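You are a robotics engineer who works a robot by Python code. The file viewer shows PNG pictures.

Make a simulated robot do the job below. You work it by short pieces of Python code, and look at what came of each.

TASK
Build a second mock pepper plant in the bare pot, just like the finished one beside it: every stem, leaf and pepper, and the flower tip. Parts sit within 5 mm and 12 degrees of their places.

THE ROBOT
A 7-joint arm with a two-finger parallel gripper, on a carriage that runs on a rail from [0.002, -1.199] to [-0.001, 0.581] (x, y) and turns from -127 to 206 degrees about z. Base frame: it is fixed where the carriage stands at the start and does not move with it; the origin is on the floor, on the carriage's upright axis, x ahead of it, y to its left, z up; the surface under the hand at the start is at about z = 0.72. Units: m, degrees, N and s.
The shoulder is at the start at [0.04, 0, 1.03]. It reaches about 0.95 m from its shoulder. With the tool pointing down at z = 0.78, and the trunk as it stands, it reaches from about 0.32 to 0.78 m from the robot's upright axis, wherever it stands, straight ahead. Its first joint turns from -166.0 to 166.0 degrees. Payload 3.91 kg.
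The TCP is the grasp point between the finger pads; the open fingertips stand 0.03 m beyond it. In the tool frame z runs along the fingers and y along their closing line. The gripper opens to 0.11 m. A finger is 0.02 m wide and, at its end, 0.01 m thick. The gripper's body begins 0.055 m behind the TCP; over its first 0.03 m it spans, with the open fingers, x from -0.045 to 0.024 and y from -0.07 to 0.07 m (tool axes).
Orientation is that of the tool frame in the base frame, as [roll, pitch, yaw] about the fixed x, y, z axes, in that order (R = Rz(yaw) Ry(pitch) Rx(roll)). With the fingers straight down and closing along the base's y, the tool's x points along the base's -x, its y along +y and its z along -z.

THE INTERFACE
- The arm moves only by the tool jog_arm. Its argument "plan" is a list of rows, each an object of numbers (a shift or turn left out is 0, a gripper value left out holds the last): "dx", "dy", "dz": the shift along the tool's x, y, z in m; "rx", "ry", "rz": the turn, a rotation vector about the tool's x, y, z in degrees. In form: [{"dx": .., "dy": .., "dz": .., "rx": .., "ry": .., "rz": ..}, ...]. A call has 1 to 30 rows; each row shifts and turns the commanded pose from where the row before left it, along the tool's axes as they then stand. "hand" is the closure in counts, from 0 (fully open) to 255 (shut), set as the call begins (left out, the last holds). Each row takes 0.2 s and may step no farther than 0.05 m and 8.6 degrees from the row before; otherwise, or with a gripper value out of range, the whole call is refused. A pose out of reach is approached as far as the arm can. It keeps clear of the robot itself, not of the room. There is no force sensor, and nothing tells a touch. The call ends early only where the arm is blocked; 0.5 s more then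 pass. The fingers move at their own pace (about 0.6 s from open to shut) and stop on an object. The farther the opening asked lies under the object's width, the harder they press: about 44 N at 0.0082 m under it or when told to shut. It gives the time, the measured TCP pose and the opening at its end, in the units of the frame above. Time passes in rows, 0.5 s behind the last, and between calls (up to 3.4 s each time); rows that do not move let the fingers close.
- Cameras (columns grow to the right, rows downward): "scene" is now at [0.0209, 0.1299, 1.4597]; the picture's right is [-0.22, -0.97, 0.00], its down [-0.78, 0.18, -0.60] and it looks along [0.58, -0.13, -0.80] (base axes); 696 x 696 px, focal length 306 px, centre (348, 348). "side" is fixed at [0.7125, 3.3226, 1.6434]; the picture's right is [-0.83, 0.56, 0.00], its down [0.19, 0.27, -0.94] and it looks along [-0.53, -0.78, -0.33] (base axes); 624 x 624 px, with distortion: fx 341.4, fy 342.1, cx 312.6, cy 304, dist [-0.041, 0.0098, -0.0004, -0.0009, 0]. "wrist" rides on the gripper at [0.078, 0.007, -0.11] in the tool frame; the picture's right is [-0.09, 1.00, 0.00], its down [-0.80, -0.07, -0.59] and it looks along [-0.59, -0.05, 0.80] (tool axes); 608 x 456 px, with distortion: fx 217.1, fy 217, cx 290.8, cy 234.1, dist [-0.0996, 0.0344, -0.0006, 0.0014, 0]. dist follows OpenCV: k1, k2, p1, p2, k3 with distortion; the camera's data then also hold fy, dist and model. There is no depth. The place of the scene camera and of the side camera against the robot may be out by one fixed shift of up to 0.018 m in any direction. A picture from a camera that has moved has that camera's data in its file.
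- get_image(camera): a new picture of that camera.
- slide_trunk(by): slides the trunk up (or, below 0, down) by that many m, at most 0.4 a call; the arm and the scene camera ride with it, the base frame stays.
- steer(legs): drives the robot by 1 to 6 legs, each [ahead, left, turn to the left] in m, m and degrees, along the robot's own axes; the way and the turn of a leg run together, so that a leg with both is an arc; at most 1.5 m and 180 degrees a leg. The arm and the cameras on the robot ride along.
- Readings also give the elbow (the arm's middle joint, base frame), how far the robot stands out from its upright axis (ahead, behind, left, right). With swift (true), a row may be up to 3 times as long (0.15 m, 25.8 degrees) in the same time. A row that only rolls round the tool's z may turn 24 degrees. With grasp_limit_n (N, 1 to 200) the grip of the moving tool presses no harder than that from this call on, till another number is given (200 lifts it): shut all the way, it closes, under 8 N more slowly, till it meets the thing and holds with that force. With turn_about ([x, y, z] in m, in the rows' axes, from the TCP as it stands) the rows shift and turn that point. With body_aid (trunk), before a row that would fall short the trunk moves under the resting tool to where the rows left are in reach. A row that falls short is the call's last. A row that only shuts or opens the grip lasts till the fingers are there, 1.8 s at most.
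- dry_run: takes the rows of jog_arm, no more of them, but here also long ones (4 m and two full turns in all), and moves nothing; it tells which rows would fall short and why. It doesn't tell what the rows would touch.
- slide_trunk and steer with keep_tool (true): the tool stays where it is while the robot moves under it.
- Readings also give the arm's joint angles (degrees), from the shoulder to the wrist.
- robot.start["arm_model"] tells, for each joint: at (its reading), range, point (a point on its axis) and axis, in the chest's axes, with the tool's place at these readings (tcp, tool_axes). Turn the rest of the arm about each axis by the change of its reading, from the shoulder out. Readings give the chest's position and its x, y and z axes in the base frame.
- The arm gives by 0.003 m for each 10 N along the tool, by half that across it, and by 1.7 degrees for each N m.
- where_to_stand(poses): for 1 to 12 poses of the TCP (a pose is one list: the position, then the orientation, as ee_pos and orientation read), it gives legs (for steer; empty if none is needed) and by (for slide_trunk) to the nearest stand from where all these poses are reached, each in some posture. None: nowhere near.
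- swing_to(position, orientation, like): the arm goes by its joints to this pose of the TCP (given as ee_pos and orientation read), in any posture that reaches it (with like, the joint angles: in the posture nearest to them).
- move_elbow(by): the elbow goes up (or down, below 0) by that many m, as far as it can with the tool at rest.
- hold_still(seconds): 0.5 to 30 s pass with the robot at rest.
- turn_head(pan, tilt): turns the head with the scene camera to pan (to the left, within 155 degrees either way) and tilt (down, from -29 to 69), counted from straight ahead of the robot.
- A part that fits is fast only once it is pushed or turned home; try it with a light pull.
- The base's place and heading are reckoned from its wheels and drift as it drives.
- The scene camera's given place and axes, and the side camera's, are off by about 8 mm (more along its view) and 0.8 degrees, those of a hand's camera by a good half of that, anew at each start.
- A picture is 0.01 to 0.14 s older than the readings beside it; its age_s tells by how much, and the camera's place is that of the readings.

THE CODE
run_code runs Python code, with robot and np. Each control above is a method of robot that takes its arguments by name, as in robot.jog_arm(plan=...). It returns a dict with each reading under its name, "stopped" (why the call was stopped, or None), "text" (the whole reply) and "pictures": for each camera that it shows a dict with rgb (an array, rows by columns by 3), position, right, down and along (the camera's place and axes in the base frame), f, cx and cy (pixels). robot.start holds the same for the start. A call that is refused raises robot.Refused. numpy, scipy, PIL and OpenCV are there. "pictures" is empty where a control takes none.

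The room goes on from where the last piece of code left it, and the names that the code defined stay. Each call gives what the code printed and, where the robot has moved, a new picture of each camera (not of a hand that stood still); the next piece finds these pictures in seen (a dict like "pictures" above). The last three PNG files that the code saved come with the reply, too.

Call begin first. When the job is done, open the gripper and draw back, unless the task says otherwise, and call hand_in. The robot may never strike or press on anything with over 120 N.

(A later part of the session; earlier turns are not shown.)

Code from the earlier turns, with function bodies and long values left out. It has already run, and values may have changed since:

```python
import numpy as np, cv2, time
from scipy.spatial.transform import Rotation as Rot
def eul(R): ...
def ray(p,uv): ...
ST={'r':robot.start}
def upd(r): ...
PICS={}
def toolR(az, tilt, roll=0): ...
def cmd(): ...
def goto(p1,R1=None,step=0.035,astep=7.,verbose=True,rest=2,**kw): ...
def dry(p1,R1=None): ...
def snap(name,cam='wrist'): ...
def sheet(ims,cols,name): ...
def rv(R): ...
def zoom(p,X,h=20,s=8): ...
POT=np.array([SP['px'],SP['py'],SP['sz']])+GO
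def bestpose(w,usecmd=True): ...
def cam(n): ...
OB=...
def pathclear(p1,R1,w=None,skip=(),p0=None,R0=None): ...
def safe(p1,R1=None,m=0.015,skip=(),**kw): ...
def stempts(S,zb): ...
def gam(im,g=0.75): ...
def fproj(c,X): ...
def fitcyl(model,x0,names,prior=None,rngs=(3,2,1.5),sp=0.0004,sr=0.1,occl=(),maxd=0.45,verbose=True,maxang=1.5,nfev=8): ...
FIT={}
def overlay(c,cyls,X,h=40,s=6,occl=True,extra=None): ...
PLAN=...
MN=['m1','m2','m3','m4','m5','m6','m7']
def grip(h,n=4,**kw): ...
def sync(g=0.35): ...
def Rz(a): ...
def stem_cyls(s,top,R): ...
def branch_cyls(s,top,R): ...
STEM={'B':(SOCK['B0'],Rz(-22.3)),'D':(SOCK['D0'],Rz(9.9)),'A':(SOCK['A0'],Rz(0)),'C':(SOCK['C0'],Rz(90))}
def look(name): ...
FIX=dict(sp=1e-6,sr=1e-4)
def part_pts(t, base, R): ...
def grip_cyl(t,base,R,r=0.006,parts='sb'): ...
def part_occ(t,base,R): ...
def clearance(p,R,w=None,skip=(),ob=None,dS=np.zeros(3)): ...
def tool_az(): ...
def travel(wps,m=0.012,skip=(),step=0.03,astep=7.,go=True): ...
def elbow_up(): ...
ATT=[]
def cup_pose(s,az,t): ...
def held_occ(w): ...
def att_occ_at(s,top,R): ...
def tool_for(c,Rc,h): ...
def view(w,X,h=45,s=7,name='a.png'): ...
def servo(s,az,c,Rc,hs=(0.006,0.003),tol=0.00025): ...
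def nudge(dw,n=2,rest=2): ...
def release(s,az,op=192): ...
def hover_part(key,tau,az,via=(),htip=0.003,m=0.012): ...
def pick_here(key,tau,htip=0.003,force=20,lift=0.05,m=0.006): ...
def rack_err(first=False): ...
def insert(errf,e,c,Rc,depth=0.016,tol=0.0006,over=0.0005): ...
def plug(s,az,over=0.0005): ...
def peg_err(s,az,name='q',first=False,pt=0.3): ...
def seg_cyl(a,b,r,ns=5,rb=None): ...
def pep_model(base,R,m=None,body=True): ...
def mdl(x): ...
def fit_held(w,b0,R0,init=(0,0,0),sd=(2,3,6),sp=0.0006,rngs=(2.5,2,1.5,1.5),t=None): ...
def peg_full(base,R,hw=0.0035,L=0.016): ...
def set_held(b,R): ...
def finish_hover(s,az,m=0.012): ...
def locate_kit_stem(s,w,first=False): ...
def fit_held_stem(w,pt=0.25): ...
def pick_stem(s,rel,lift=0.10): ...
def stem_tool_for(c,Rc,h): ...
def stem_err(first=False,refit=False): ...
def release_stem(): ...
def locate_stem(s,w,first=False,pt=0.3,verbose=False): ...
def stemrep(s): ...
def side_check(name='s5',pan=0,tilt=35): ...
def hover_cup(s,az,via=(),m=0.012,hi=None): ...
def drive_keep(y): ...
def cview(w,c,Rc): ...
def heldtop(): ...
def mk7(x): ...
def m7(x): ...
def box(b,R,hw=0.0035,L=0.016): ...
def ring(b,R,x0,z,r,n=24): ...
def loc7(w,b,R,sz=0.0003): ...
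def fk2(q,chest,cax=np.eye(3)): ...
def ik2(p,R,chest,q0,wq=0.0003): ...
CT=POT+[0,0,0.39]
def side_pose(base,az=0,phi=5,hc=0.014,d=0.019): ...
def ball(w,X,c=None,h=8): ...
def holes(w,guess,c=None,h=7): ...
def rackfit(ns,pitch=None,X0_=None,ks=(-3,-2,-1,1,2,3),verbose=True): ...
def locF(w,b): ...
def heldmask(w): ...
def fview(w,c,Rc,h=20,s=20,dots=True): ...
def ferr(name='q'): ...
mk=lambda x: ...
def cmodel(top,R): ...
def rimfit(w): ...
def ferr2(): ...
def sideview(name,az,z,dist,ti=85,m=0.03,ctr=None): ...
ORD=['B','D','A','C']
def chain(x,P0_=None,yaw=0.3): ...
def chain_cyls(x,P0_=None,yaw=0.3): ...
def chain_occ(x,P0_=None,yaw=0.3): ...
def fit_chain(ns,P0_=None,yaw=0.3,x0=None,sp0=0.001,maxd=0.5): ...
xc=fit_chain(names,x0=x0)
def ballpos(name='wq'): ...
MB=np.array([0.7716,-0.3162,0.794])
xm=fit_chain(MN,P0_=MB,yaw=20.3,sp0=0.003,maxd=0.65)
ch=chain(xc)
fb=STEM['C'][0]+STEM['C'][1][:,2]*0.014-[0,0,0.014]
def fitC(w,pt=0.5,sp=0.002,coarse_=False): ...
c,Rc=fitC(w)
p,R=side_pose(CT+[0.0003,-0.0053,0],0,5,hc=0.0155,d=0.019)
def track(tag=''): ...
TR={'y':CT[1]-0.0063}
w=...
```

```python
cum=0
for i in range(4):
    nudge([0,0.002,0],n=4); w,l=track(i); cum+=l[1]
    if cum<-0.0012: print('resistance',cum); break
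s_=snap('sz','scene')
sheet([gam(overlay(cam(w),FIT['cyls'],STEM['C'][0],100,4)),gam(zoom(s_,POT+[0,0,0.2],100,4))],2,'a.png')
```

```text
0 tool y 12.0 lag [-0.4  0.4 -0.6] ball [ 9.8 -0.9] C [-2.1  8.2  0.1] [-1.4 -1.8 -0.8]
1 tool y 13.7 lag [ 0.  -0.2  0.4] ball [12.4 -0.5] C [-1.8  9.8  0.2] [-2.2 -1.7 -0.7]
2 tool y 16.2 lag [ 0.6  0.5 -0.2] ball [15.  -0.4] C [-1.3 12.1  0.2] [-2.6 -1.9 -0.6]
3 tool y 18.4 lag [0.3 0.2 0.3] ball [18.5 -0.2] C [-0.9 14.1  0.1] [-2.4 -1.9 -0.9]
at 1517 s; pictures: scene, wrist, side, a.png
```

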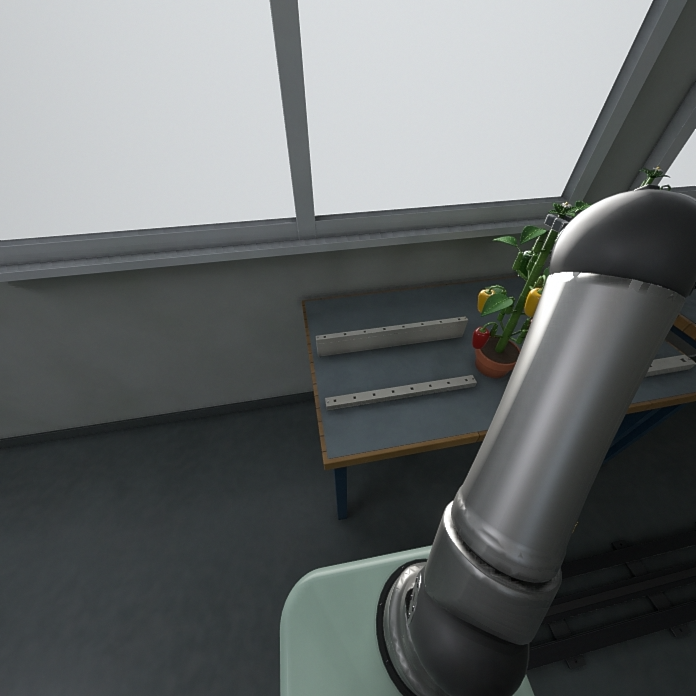

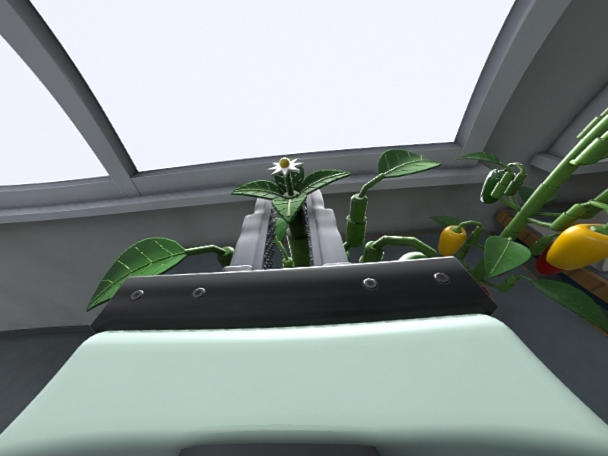

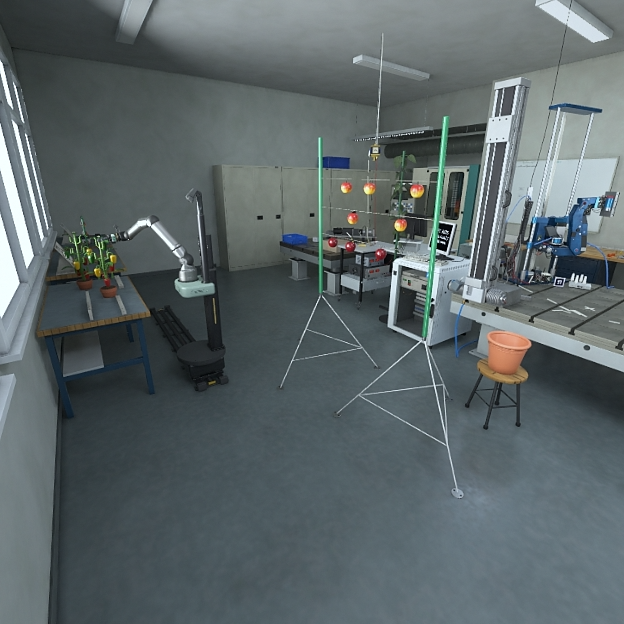

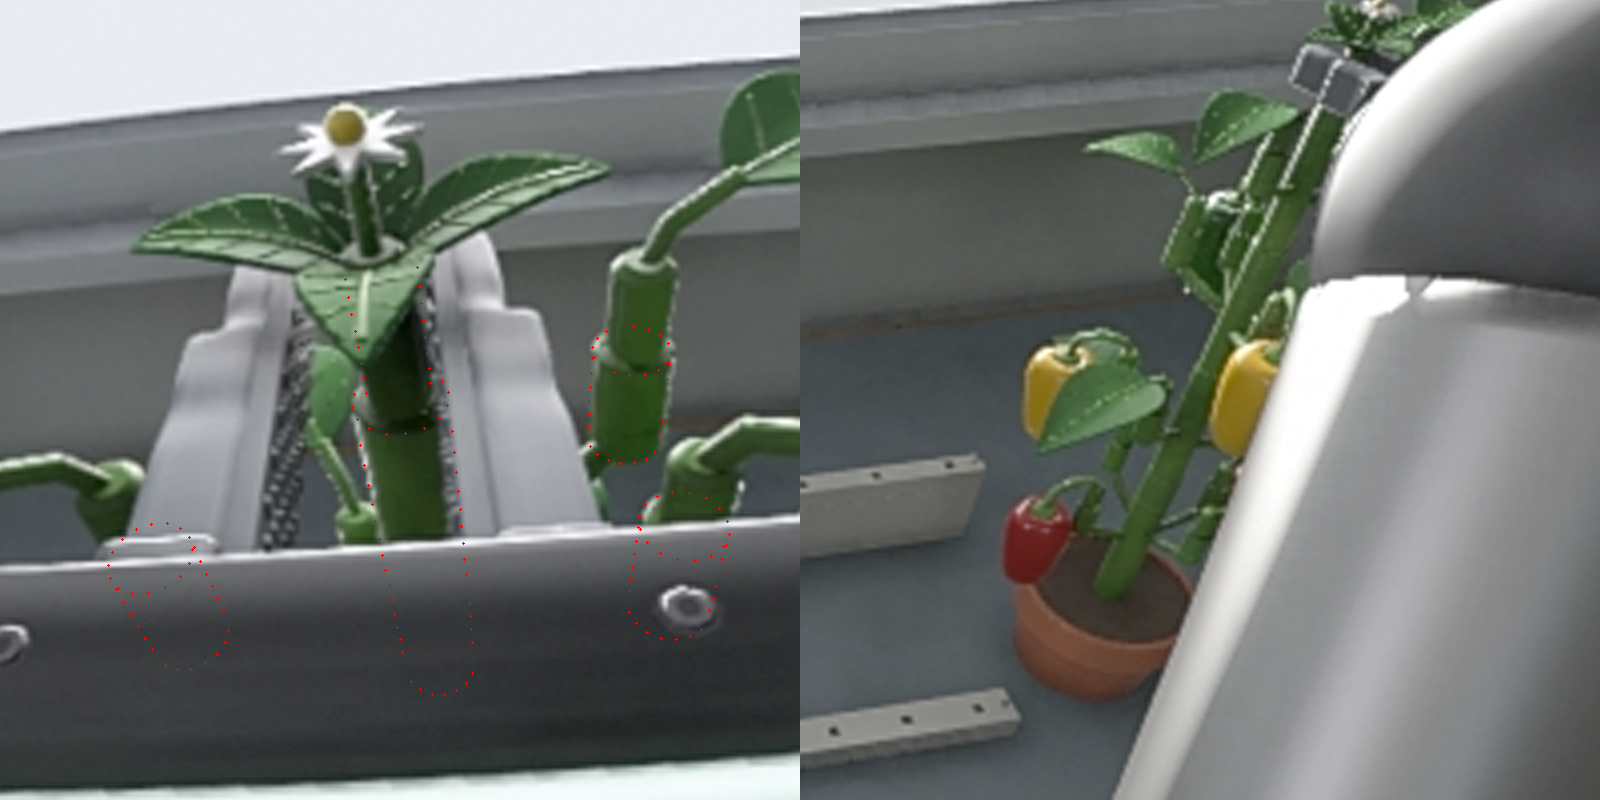

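```python
nudge([0,0.0015,0],n=4); w,l=track('x')
yprev=TR['y']
for i in range(12):
    nudge([0,-0.002,0],n=5); w,l=track(i)
    ty=w['pose'][0][1]; gap=(TR['y']-ty)
    if gap>-0.0005 and abs(TR['y']-yprev)<0.0006 and i>4: print('free'); break
    yprev=TR['y']
sheet([gam(overlay(cam(w),FIT['cyls'],STEM['C'][0],100,4))],1,'a.png')
```

```text
x tool y 19.4 lag [-0.5 -0.4 -0.5] ball [19.2 -0.9] C [-1.7 15.1  0.1] [-2.6 -2.1 -0.3]
0 tool y 17.6 lag [-0.1  0.2  0.2] ball [16.6 -0.6] C [-1.8 13.6  0.1] [-2.5 -2.2 -0.2]
1 tool y 15.2 lag [ 0.3 -0.4  0.9] ball [14.6 -0.6] C [-1.7 11.   0. ] [-2.8 -2.2  0.2]
2 tool y 13.5 lag [-0.   0.3 -0.2] ball [12.7 -0.9] C [-2.   9.5 -0.1] [-2.  -1.9 -0.1]
3 tool y 12.3 lag [-0.4  0.8 -0.7] ball [ 9.6 -1.1] C [-2.4  8.6  0.1] [-1.9 -2.1 -0.2]
4 tool y 10.0 lag [ 0.2 -0.3  0.2] ball [ 7.7 -0.7] C [-2.2  6.6  0.1] [-2.1 -1.9 -0.3]
5 tool y 7.7 lag [ 0.  -0.3  0.3] ball [ 5.5 -0.7] C [-1.6  4.2  0.1] [-1.6 -1.6 -0.3]
6 tool y 5.7 lag [ 0.6 -0.  -0.1] ball [ 3.3 -0.4] C [-1.2  2.1  0. ] [-1.1 -1.5 -0.3]
7 tool y 3.2 lag [-1.1 -0.5  0.1] ball [-0.3 -0.5] C [-1.1 -0.8 -0. ] [-0.6 -1.4  0.3]
8 tool y 1.6 lag [-0.1  0.4  0. ] ball [-2.6 -0.3] C [-1.3 -2.1  0. ] [-0.5 -1.7  0.9]
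9 tool y -0.1 lag [ 0.5  0.3 -0.3] ball [-3.6 -0.8] C [-1.6 -2.5 -0.1] [-1.  -1.8  1. ]
10 tool y -2.0 lag [0.3 0.1 0.3] ball [-3.4 -0.1] C [-0.7 -2.8 -0. ] [-0.8 -1.8  1.4]
11 tool y -4.0 lag [ 0.  -0.  -0.3] ball [-3.2 -0.7] C [-1.  -2.3  0.1] [-0.9 -1.9  1. ]
free
at 1536 s; pictures: scene, wrist, side, a.png
```

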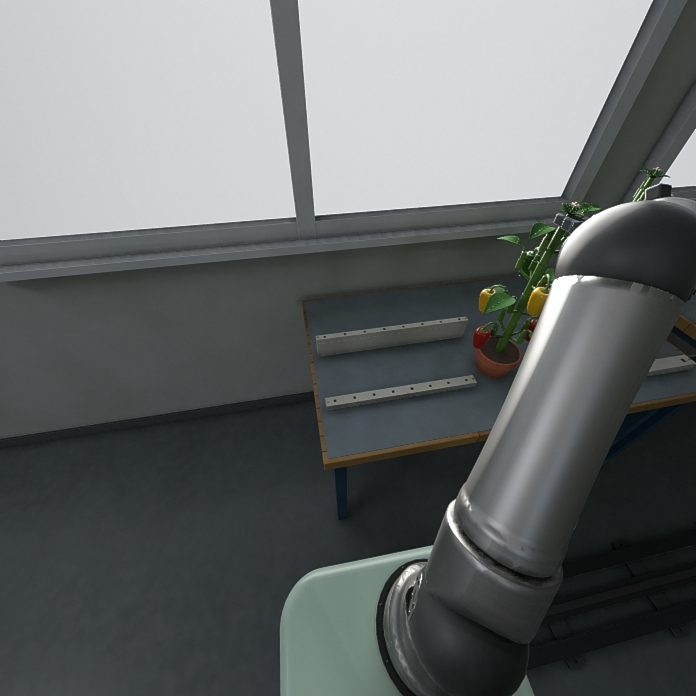

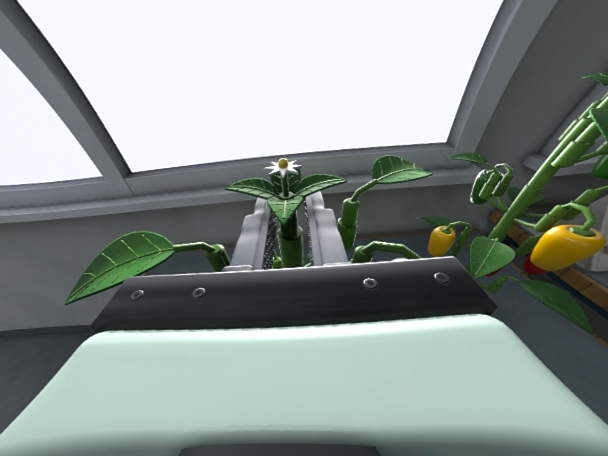

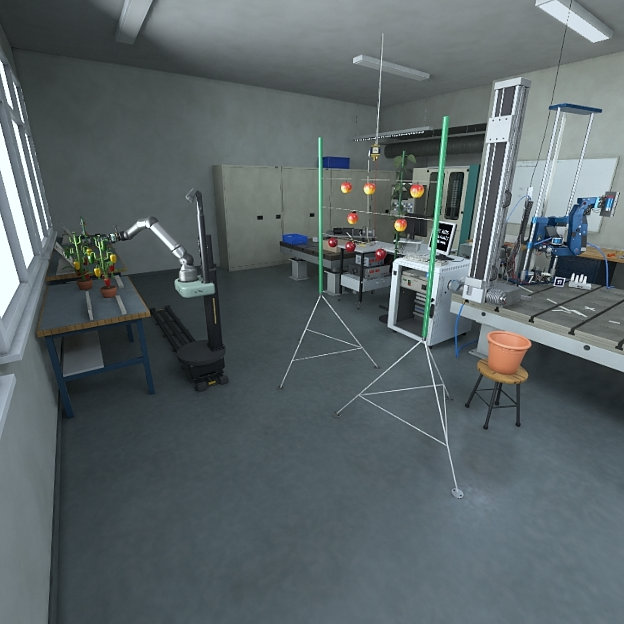

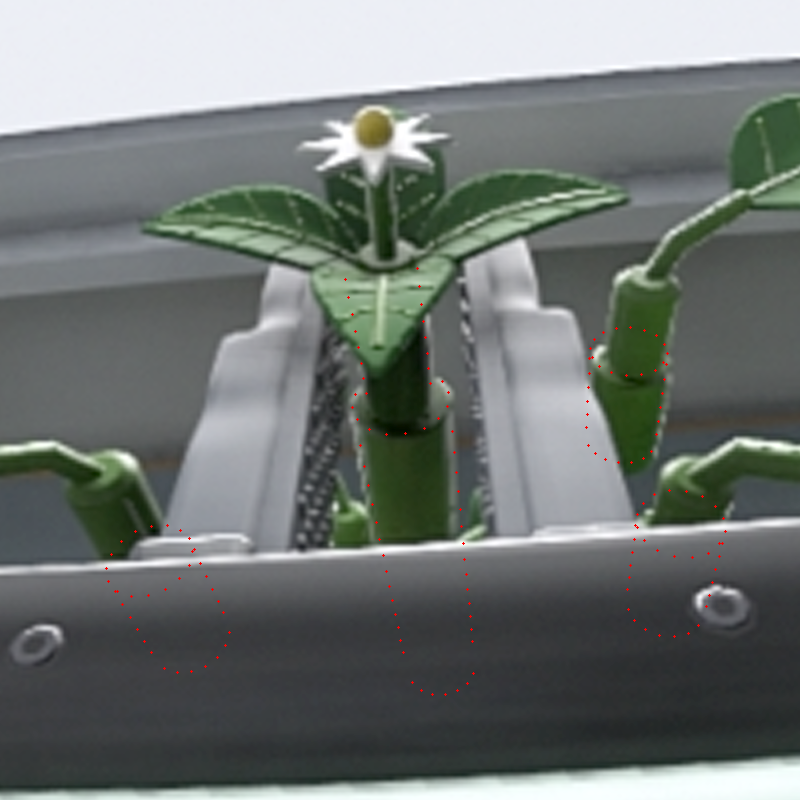

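```python
nudge([0,0.001,0]); goto(cmd()[0]+[-0.035,0,0],step=0.004,verbose=False); goto(cmd()[0]+[-0.06,0,0.004],step=0.008,verbose=False,rest=3)
print(cmd()[0])
for i in range(13):
    u,d=ballpos(); print(round(ST['r']['clock'],1),u.round(2),d.round(1)); upd(robot.hold_still(seconds=5 if i<6 else 15))
```

```text
[0.4897 0.0579 1.2063]
1541.9 [285.81 124.85] [ 0.  -3.1 -0.1]
1546.9 [285.83 124.89] [ 0.  -3.2  0.2]
1551.9 [285.79 124.85] [ 0.  -3.2  0.3]
1556.9 [285.8  124.73] [ 0.  -3.2  0.4]
1561.9 [285.85 124.86] [ 0.  -3.3  0.3]
1566.9 [285.81 124.85] [ 0.  -3.2  0.3]
1571.9 [285.83 124.81] [ 0.  -3.3  0.4]
1586.9 [285.84 124.84] [ 0.  -3.3  0.3]
1601.9 [285.79 124.84] [ 0.  -3.2  0.3]
1616.9 [285.81 124.83] [ 0.  -3.3  0.3]
1631.9 [285.8  124.85] [ 0.  -3.2  0.3]
1646.9 [285.82 124.88] [ 0.  -3.3  0.3]
1661.9 [285.84 124.85] [ 0.  -3.3  0.3]
at 1677 s; pictures: scene, wrist, side
```

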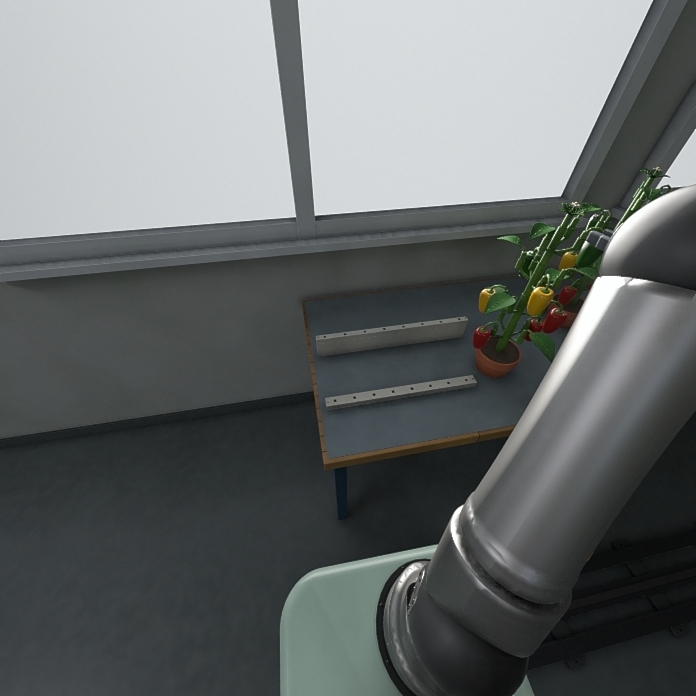

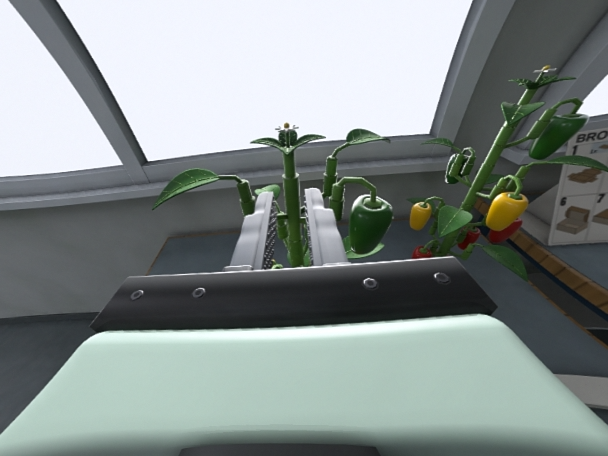

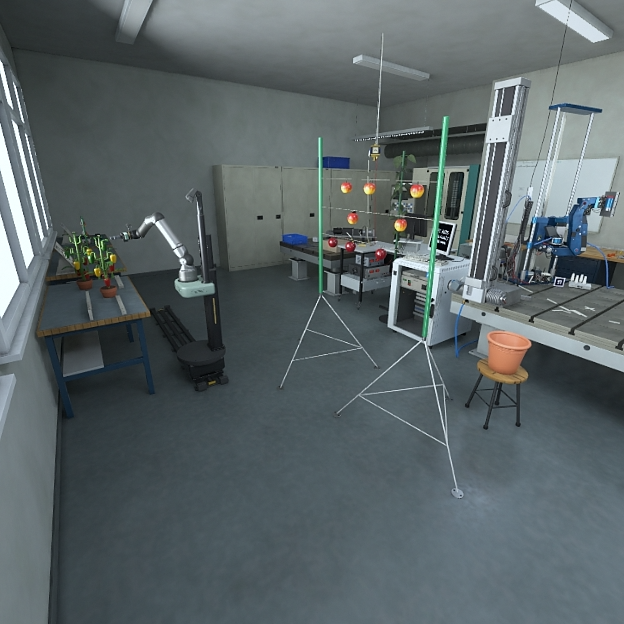

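```python
STEM['C']=(CT+[-0.001,-0.0025,0],Rot.from_rotvec(np.radians([1.0,-1.0,0.0])).as_matrix()); OB['flower']=part_pts('flower',*STEM['C'])
safe([0.44,0.09,1.27],m=0.03,step=0.02)
p1=np.array([0.40,0.25,1.25]); R1=toolR(15,10,180); print(pathclear(p1,R1),dry(p1,R1))
ch_=np.array(ST['r']['chest position']); q=np.array(ST['r']['joint angles']); p0,R0=cmd(); rr=Rot.from_matrix(R0.T@R1).as_rotvec()
for s_ in np.linspace(0,1,5)[1:]:
    q,ep,er,E=ik2(p0+(p1-p0)*s_,R0@Rot.from_rotvec(rr*s_).as_matrix(),ch_,q); print(q,ep,er)
safe(p1,R1,m=0.04,step=0.02,astep=4); sync(1.0); print(tool_az())
```

```text
t 1678.4 pos [0.4401, 0.0893, 1.2689] ori [-177.5, -85.1, -2.6] w 0.0198 q [37.8, 16.1, -31.8, 101.4, 101.7, 73.0, 65.7] base [-0.0011, 0.5169, -1.3] chestz 1.0484 stopped None
(0.0907, 'C115', 'fing-') every row is in reach
[ 34.8   9.5 -31.8  99.3  76.6  65.8  78.9] 0.0 0.0
[ 28.3   5.3 -31.8  95.5  50.6  65.3  95.9] 0.0 0.0
[ 20.    4.  -31.8  91.1  28.1  72.  111. ] 0.0 0.0
[ 11.4   5.2 -31.7  87.1  11.3  83.2 121.3] 0.0 0.0
t 1683.0 pos [0.399, 0.2506, 1.2484] ori [179.9, -9.6, 15.3] w 0.0198 q [14.1, 4.8, -27.2, 87.5, 10.2, 83.0, 121.8] base [-0.0011, 0.5169, -1.3] chestz 1.0484 stopped None
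-164.7630151834882
at 1683 s; pictures: scene, wrist, side
```

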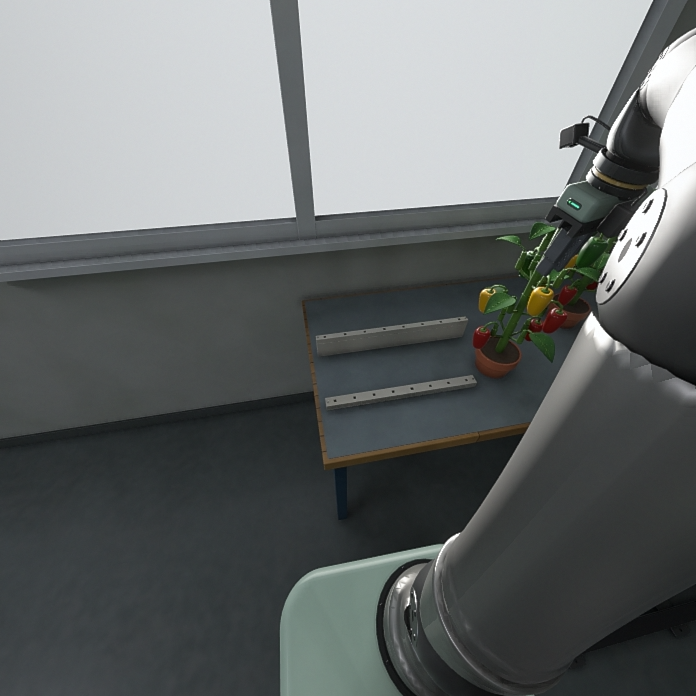

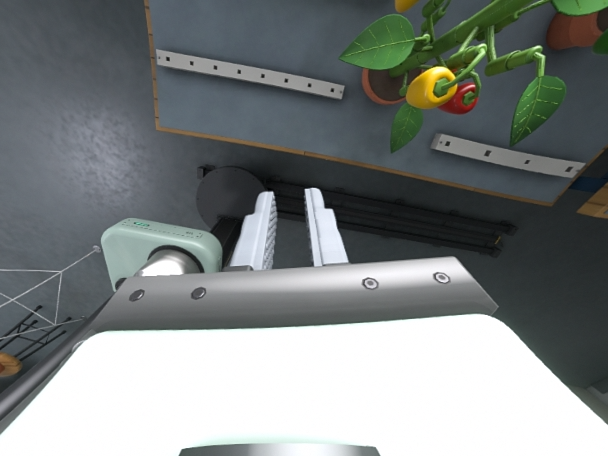

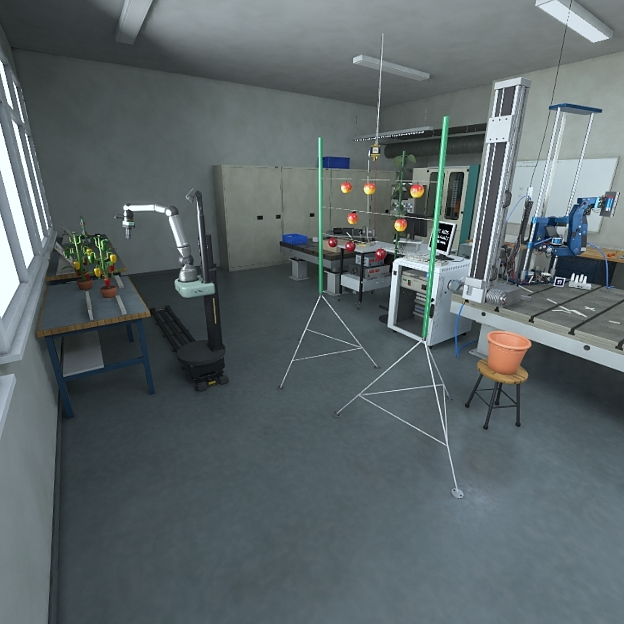

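```python
grip(0,4)
travel([([0.45,0.42,1.25],-90,10)],m=0.04)
Rm=Rz(0.3-20.3); MBf=MB+xm[:3]*[1,1,0]; names=[]
for n in ('m5','m4','m3','m1','m2'):
    p,R=bestpose(PICS[n]); p2=POT+Rm@(p-MBf); R2=Rm@R; c=pathclear(p2,R2); t=dry(p2,R2); print(n,p2.round(3),eul(R2).round(0),c,t[:90])
    if c[0]>0.04 and 'every' in t:
        safe(p2,R2,m=0.04,step=0.025,astep=5,rest=3,verbose=False); look('n'+n); names.append('n'+n); print(ST['r']['joint angles'])
def up(n): return gam(PICS[n]['rgb'][0:275,170:420][::-1,::-1].repeat(1,0))
ims=[]
for n in names: ims+=[cv2.resize(up(n[1:]),None,fx=1.75,fy=1.75,interpolation=cv2.INTER_CUBIC),cv2.resize(up(n),None,fx=1.75,fy=1.75,interpolation=cv2.INTER_CUBIC)]
sheet(ims,4,'a.png')
```

```text
clear (0.1106, 'C115', 'fing+') q [-2.2, 2.4, -10.4, 89.4, -9.4, 86.4, 81.1] pos [0.4479, 0.4183, 1.2517]
m5 [0.751 0.287 1.176] [-180.   58.  105.] (0.1203, 'C115', 'fing-') every row is in reach
[-4.0, 49.8, -21.1, 45.6, -40.4, 65.7, 78.1]
m4 [0.55  0.351 1.237] [179.  60. 100.] (0.1042, 'C115', 'fing-') every row is in reach
[-26.1, 14.6, -29.3, 93.8, -56.0, 68.0, 97.2]
m3 [0.556 0.34  1.108] [-180.   54.  100.] (0.1327, 'D110', 'fing-') every row is in reach
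[-22.6, 21.8, -28.9, 103.2, -53.4, 55.5, 106.9]
m1 [0.388 0.266 1.247] [180.  62. 135.] (0.1202, 'C115', 'fing+') every row is in reach
[-2.2, -23.2, -22.4, 128.5, -69.4, 27.8, 71.5]
m2 [0.391 0.257 1.069] [-179.   57.  135.] (0.1247, 'D110', 'fing+') every row is in reach
[-2.7, -5.7, -31.0, 144.3, -136.0, 22.0, 144.0]
at 1701 s; pictures: scene, wrist, side, a.png
```

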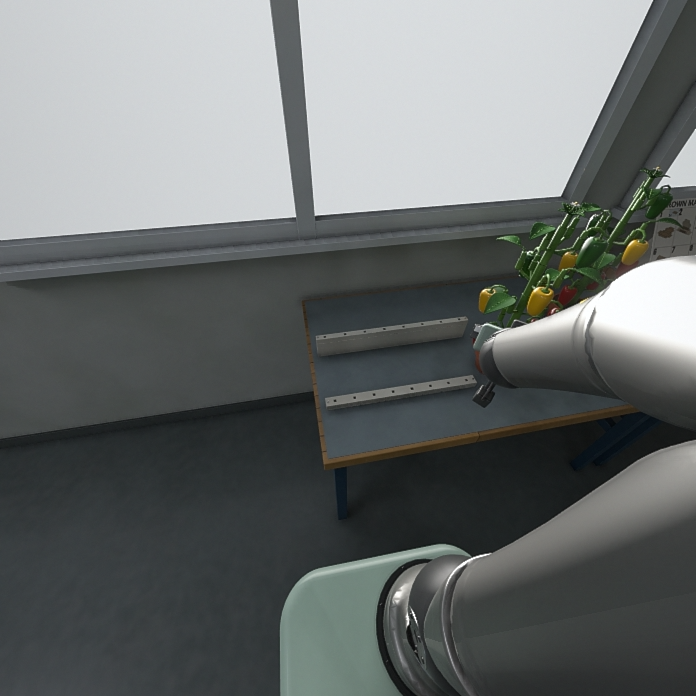

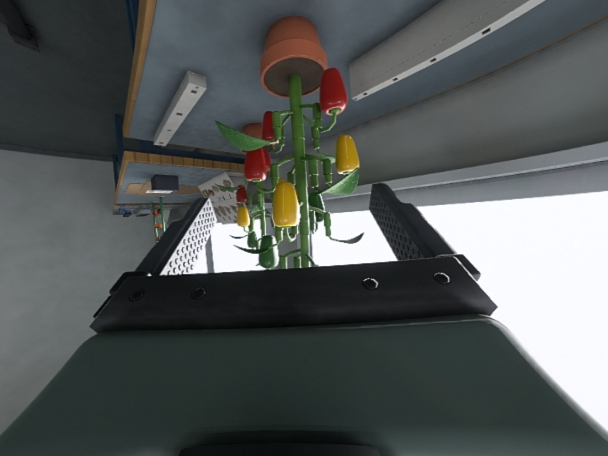

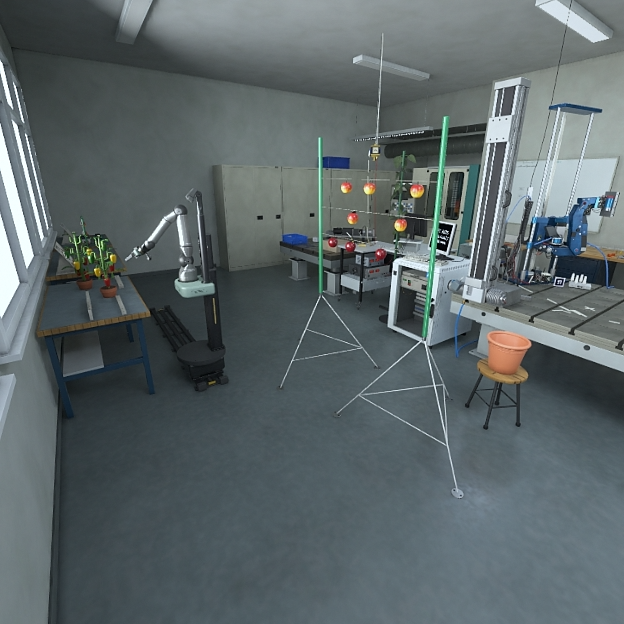

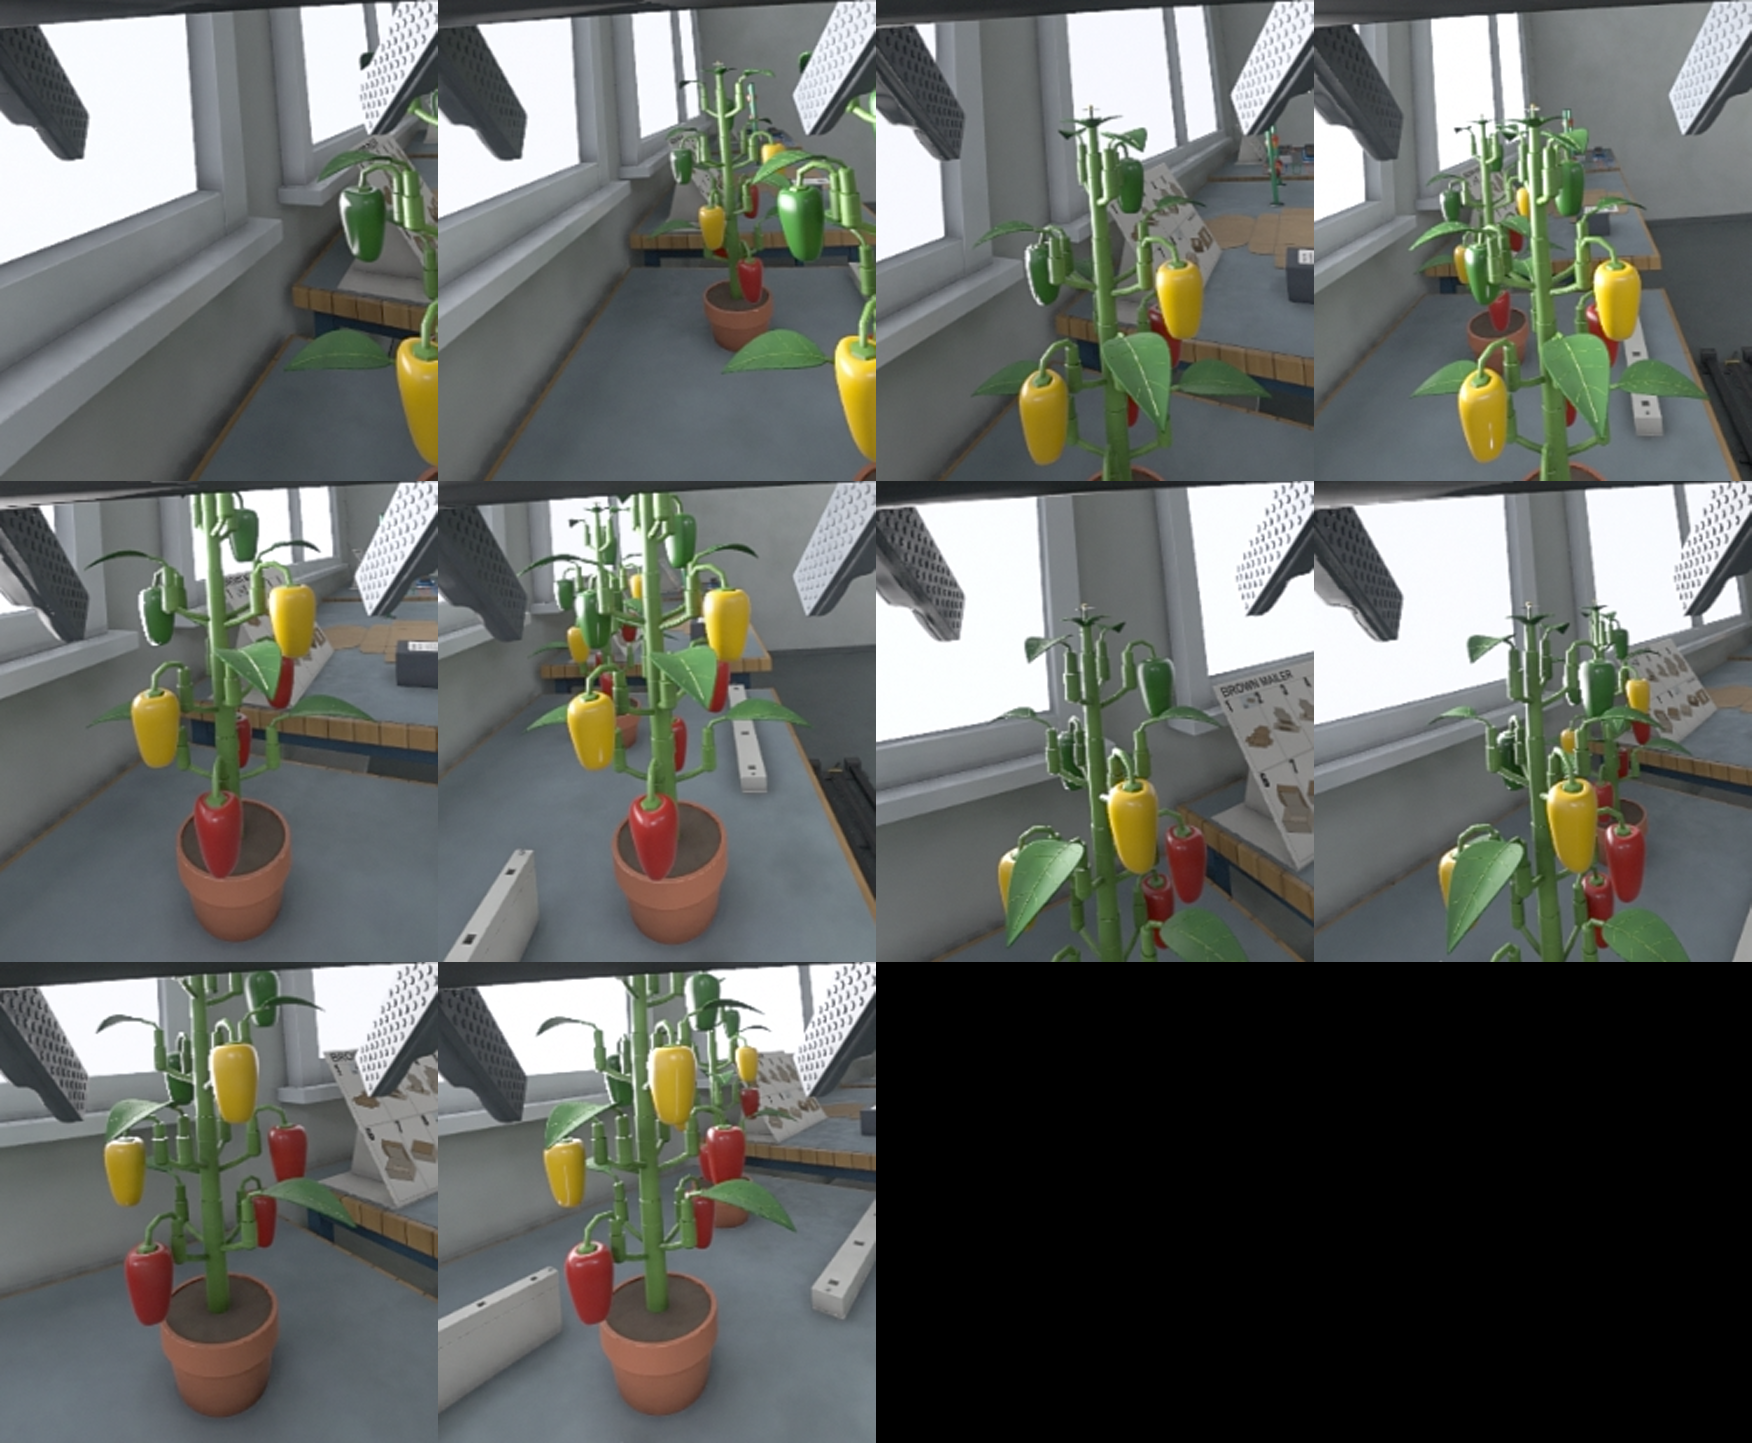

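```python
x0=np.zeros(15); x0[12:14]=np.radians([0.9,-0.8])/10
xn=fit_chain(names,x0=x0,sp0=0.002,maxd=0.6); camsN=dict(FIT['cams'])
print('rel. to base'); ch=chain(xn)
for s in ORD: print(s,((ch[s][0]-POT-xn[:3]-[0,0,PLAN[s]['z']])*1e3).round(1))
xm=fit_chain(MN,P0_=MB,yaw=20.3,sp0=0.003,maxd=0.65); camsM=dict(FIT['cams'])
def planview(c,P,yaw,sc=2.2):
    # resample on the upright plane through the pot axis that faces the camera
    d=c['position']-P; d[2]=0; d/=np.linalg.norm(d); e=np.cross([0,0,1.],d)
    a,z=np.meshgrid(np.arange(-0.125,0.125,0.001/sc*1.25),np.arange(0.46,-0.04,-0.001/sc*1.25)); X=P+a[...,None]*e+z[...,None]*np.array([0,0,1.])
    uv=fproj(c,X.reshape(-1,3)).reshape(*a.shape,2).astype(np.float32); return cv2.remap(c['rgb'],uv[...,0],uv[...,1],cv2.INTER_CUBIC)
ims=[]
for n in ('m4','m3','m1','m2'):
    A=gam(planview(camsM[n],MB+xm[:3],20.3)); B=gam(planview(camsN['n'+n],POT+xn[:3],0.3)); ims.append(((A.astype(float)+B)/2).astype(np.uint8))
sheet(ims,4,'a.png')
```

```text
fit n 1555 med px 0.349
base [ 0.1 -0.9  1. ] sd [0.4 0.5 0.3]
B top [-0.2 -1.1  1. ] rot [ 0.13 -0.14 -0.24] sd [0.16 0.12 0.13]
D top [ 0.7 -1.   1. ] rot [-0.1   0.54  0.11] sd [0.09 0.08 0.1 ]
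A top [ 0.6 -0.2  1. ] rot [-0.52 -0.02 -0.39] sd [0.11 0.08 0.13]
C top [-1.7 -3.7  0.9] rot [ 2.27 -1.48 -0.35] sd [0.11 0.09 0.14]
rel. to base
B [-0.3 -0.3 -0. ]
D [ 0.6 -0.1 -0. ]
A [ 0.5  0.7 -0. ]
C [-1.8 -2.9 -0.1]
fit n 1897 med px 0.33
base [-1.4 -0.9  0.3] sd [0.4 0.4 0.3]
B top [-1.6 -0.8  0.3] rot [-0.02 -0.12 -0.1 ] sd [0.11 0.11 0.12]
D top [-1.2 -0.2  0.3] rot [-0.4   0.29  0.09] sd [0.07 0.08 0.09]
A top [-1.3  0.6  0.3] rot [-0.51 -0.05  0.1 ] sd [0.09 0.08 0.11]
C top [-1.1 -0.3  0.3] rot [0.58 0.13 0.03] sd [0.1  0.09 0.13]
at 1701 s; pictures: a.png
```

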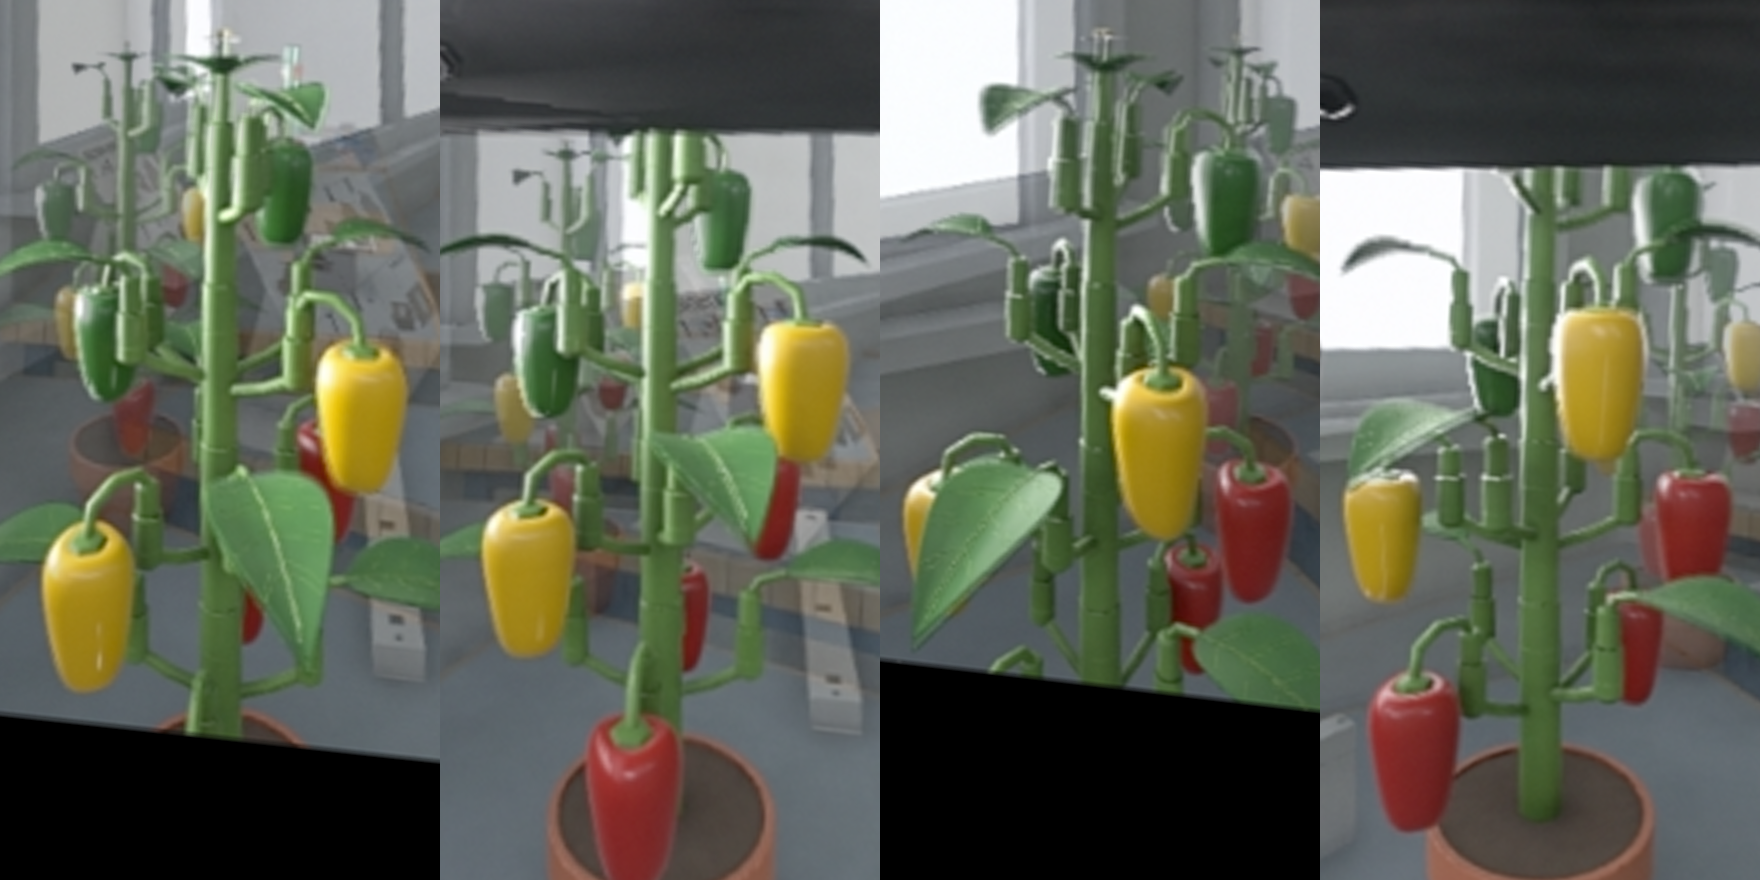

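```python
p,R=PICS['nm1']['pose']; safe(p,R,m=0.04,step=0.02,astep=4,verbose=False); sync(1.0)
safe([0.44,0.34,1.27],toolR(-70,15),m=0.04,step=0.02,astep=4); sync(1.0)
travel([([0.42,0.27,1.26],-120,0),([0.40,0.25,1.25],-165,-10)],m=0.04)
R=toolR(0,85,180); print(dry(np.array([0.44,0.09,1.27]),R))
safe([0.44,0.09,1.27],R,m=0.04,step=0.02,astep=4); sync(1.0)
print(grip(208,5))
safe([0.49,0.058,1.206],R,m=0.03,step=0.015,rest=3); print(ballpos())
p,R=side_pose(CT+[-0.001,-0.0026,0],0,5,hc=0.0155,d=0.021)
safe(p+[-0.03,0,0.001],R,m=0.005,step=0.01,rest=3); print(ballpos())
w=look('z0'); c,Rc=fitC(w); print((c-CT)*1e3,rv(Rc))
```

```text
t 1707.0 pos [0.4408, 0.3398, 1.2704] ori [179.7, 15.3, 110.0] w 0.1099 q [-9.7, 0.8, -27.6, 88.8, -11.5, 80.7, 51.9] base [-0.0011, 0.5169, -1.3] chestz 1.0484 stopped None
clear (0.096, 'C115', 'fing+') q [1.1, 5.6, -41.7, 87.3, 12.3, 83.4, 120.5] pos [0.4005, 0.2527, 1.2495]
every row is in reach
t 1715.5 pos [0.439, 0.0908, 1.2684] ori [179.4, -84.6, 0.7] w 0.1099 q [28.5, 18.2, -43.7, 101.3, 103.8, 76.4, 66.5] base [-0.0011, 0.517, -1.3] chestz 1.049 stopped None
0.0201
t 1723.1 pos [0.49, 0.0571, 1.2065] ori [-177.5, -85.1, -2.5] w 0.0201 q [30.8, 30.1, -40.7, 95.9, 112.5, 78.1, 62.7] base [-0.0011, 0.5169, -1.3] chestz 1.0475 stopped None
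(array([285.7077, 125.0759]), array([ 0.    , -3.0532, -0.7614]))
t 1725.2 pos [0.551, 0.0576, 1.2029] ori [-177.3, -85.1, -2.7] w 0.0201 q [29.1, 34.1, -37.7, 89.4, 115.4, 72.5, 64.7] base [-0.0011, 0.5169, -1.3] chestz 1.0475 stopped None
(array([285.2244, 142.3253]), array([ 0.    , -3.5165, -0.3169]))
[ 0.5938 -3.1596 -0.2865] [ 0.8043 -1.1749 -0.0909]
at 1725 s; pictures: scene, wrist, side
```

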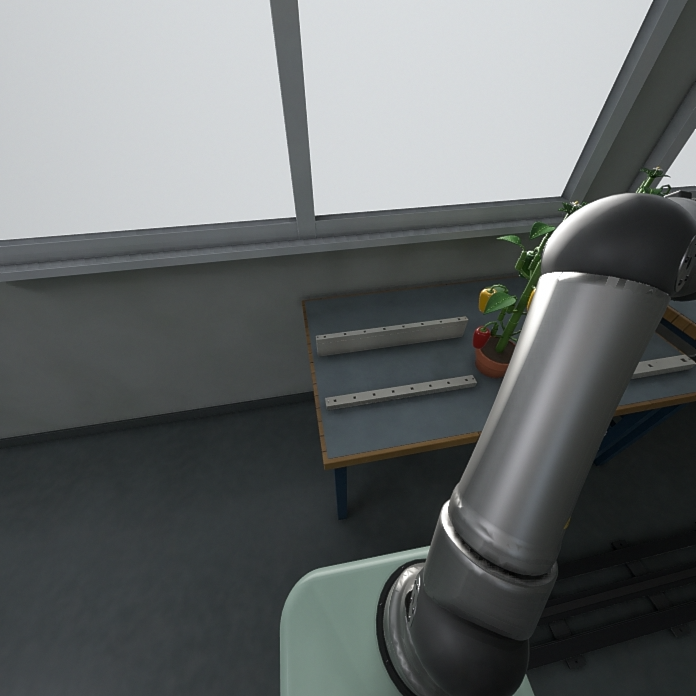

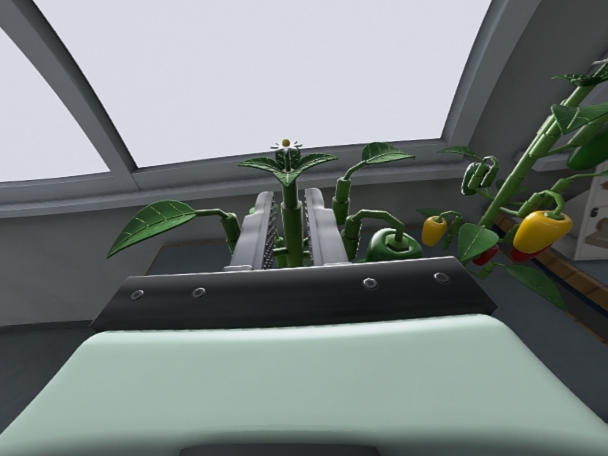

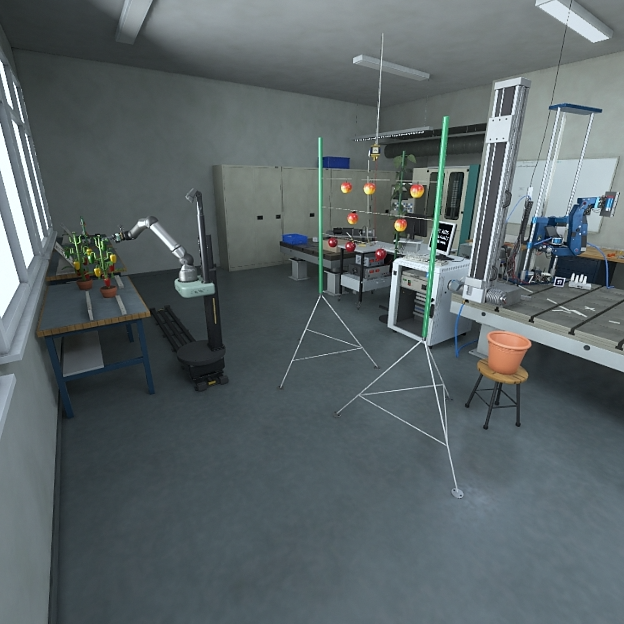

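```python
def leaftip(w):
    im=w['rgb'][225:345,30:200].astype(float); g=(im[...,1]-(im[...,0]+im[...,2])/2)/(im.sum(2)/3+10); m=(g>0.3)
    n,lab,st,_=cv2.connectedComponentsWithStats(m.astype(np.uint8)); k=1+np.argmax(st[1:,4]); vv,uu=np.nonzero(lab==k); s=-uu+vv; i=s>=s.max()-2
    u=np.array([uu[i].mean()+30,vv[i].mean()+225]); o,d=ray(cam(w),u); X=o+d*(CT[0]-0.058-o[0])/d[0]; return ((X-CT)*1e3)[1:].round(1)
p,R=side_pose(CT+[0.0,-0.0030,0],0,5,hc=0.0155,d=0.019)
goto(p,R,step=0.005,verbose=False,rest=3)
TR={'y':CT[1]-0.0033}; STEM['C']=(CT+[-0.001,-0.0027,0],Rot.from_rotvec(np.radians([1.0,-1.2,0])).as_matrix())
w,l=track(); print(leaftip(w))
nudge([0,0.0035,0],n=4); w,l=track(); print(leaftip(w))
cum=0
for i in range(14):
    ty=(w['pose'][0][1]-CT[1]); st_=0.003 if ty<0.014 else 0.0015
    nudge([0,st_,0],n=4); w,l=track(i); print('      tip',leaftip(w)); cum=min(0,cum+l[1])
    if cum<-0.0015 or w['pose'][0][1]-CT[1]>0.0235: break
sheet([gam(zoom(cam(w),STEM['C'][0],100,4))],1,'a.png')
```

```text
tool y -2.1 lag [ 0.2  0.9 -0.3] ball [-3.6 -1.2] C [-2.  -2.5 -0.1] [ 1.7 -1.6 -0.4]
[118.9   8.7]
 tool y 2.0 lag [0.8 0.6 0.1] ball [-1.4 -0.2] C [-1.4 -1.8  0.1] [ 1.2 -1.7 -0.6]
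[119.2   9. ]
0 tool y 5.0 lag [-0.2  0.1  0.3] ball [ 2.2 -0.4] C [-1.3  1.1  0.1] [ 0.7 -1.8 -0.6]
      tip [122.    7.8]
1 tool y 7.1 lag [-0.1 -1.  -0.4] ball [ 4.5 -0.9] C [-2.   2.9  0.1] [-0.1 -2.1 -0.2]
      tip [124.9   5.4]
2 tool y 10.7 lag [ 0.1  0.6 -0.2] ball [ 9.  -0.7] C [-2.   6.4  0.1] [-0.4 -2.3 -0.4]
      tip [128.1   4.5]
3 tool y 13.0 lag [ 0.3 -0.6  0.3] ball [11.7 -0.7] C [-1.7  9.   0.1] [-1.1 -2.2 -0.7]
      tip [129.5   4. ]
4 tool y 15.0 lag [-0.2 -1.   0.2] ball [13.7 -0.7] C [-1.6 11.2  0.1] [-2.  -2.2 -0.9]
      tip [133.7   2. ]
at 1735 s; pictures: scene, wrist, side, a.png
```

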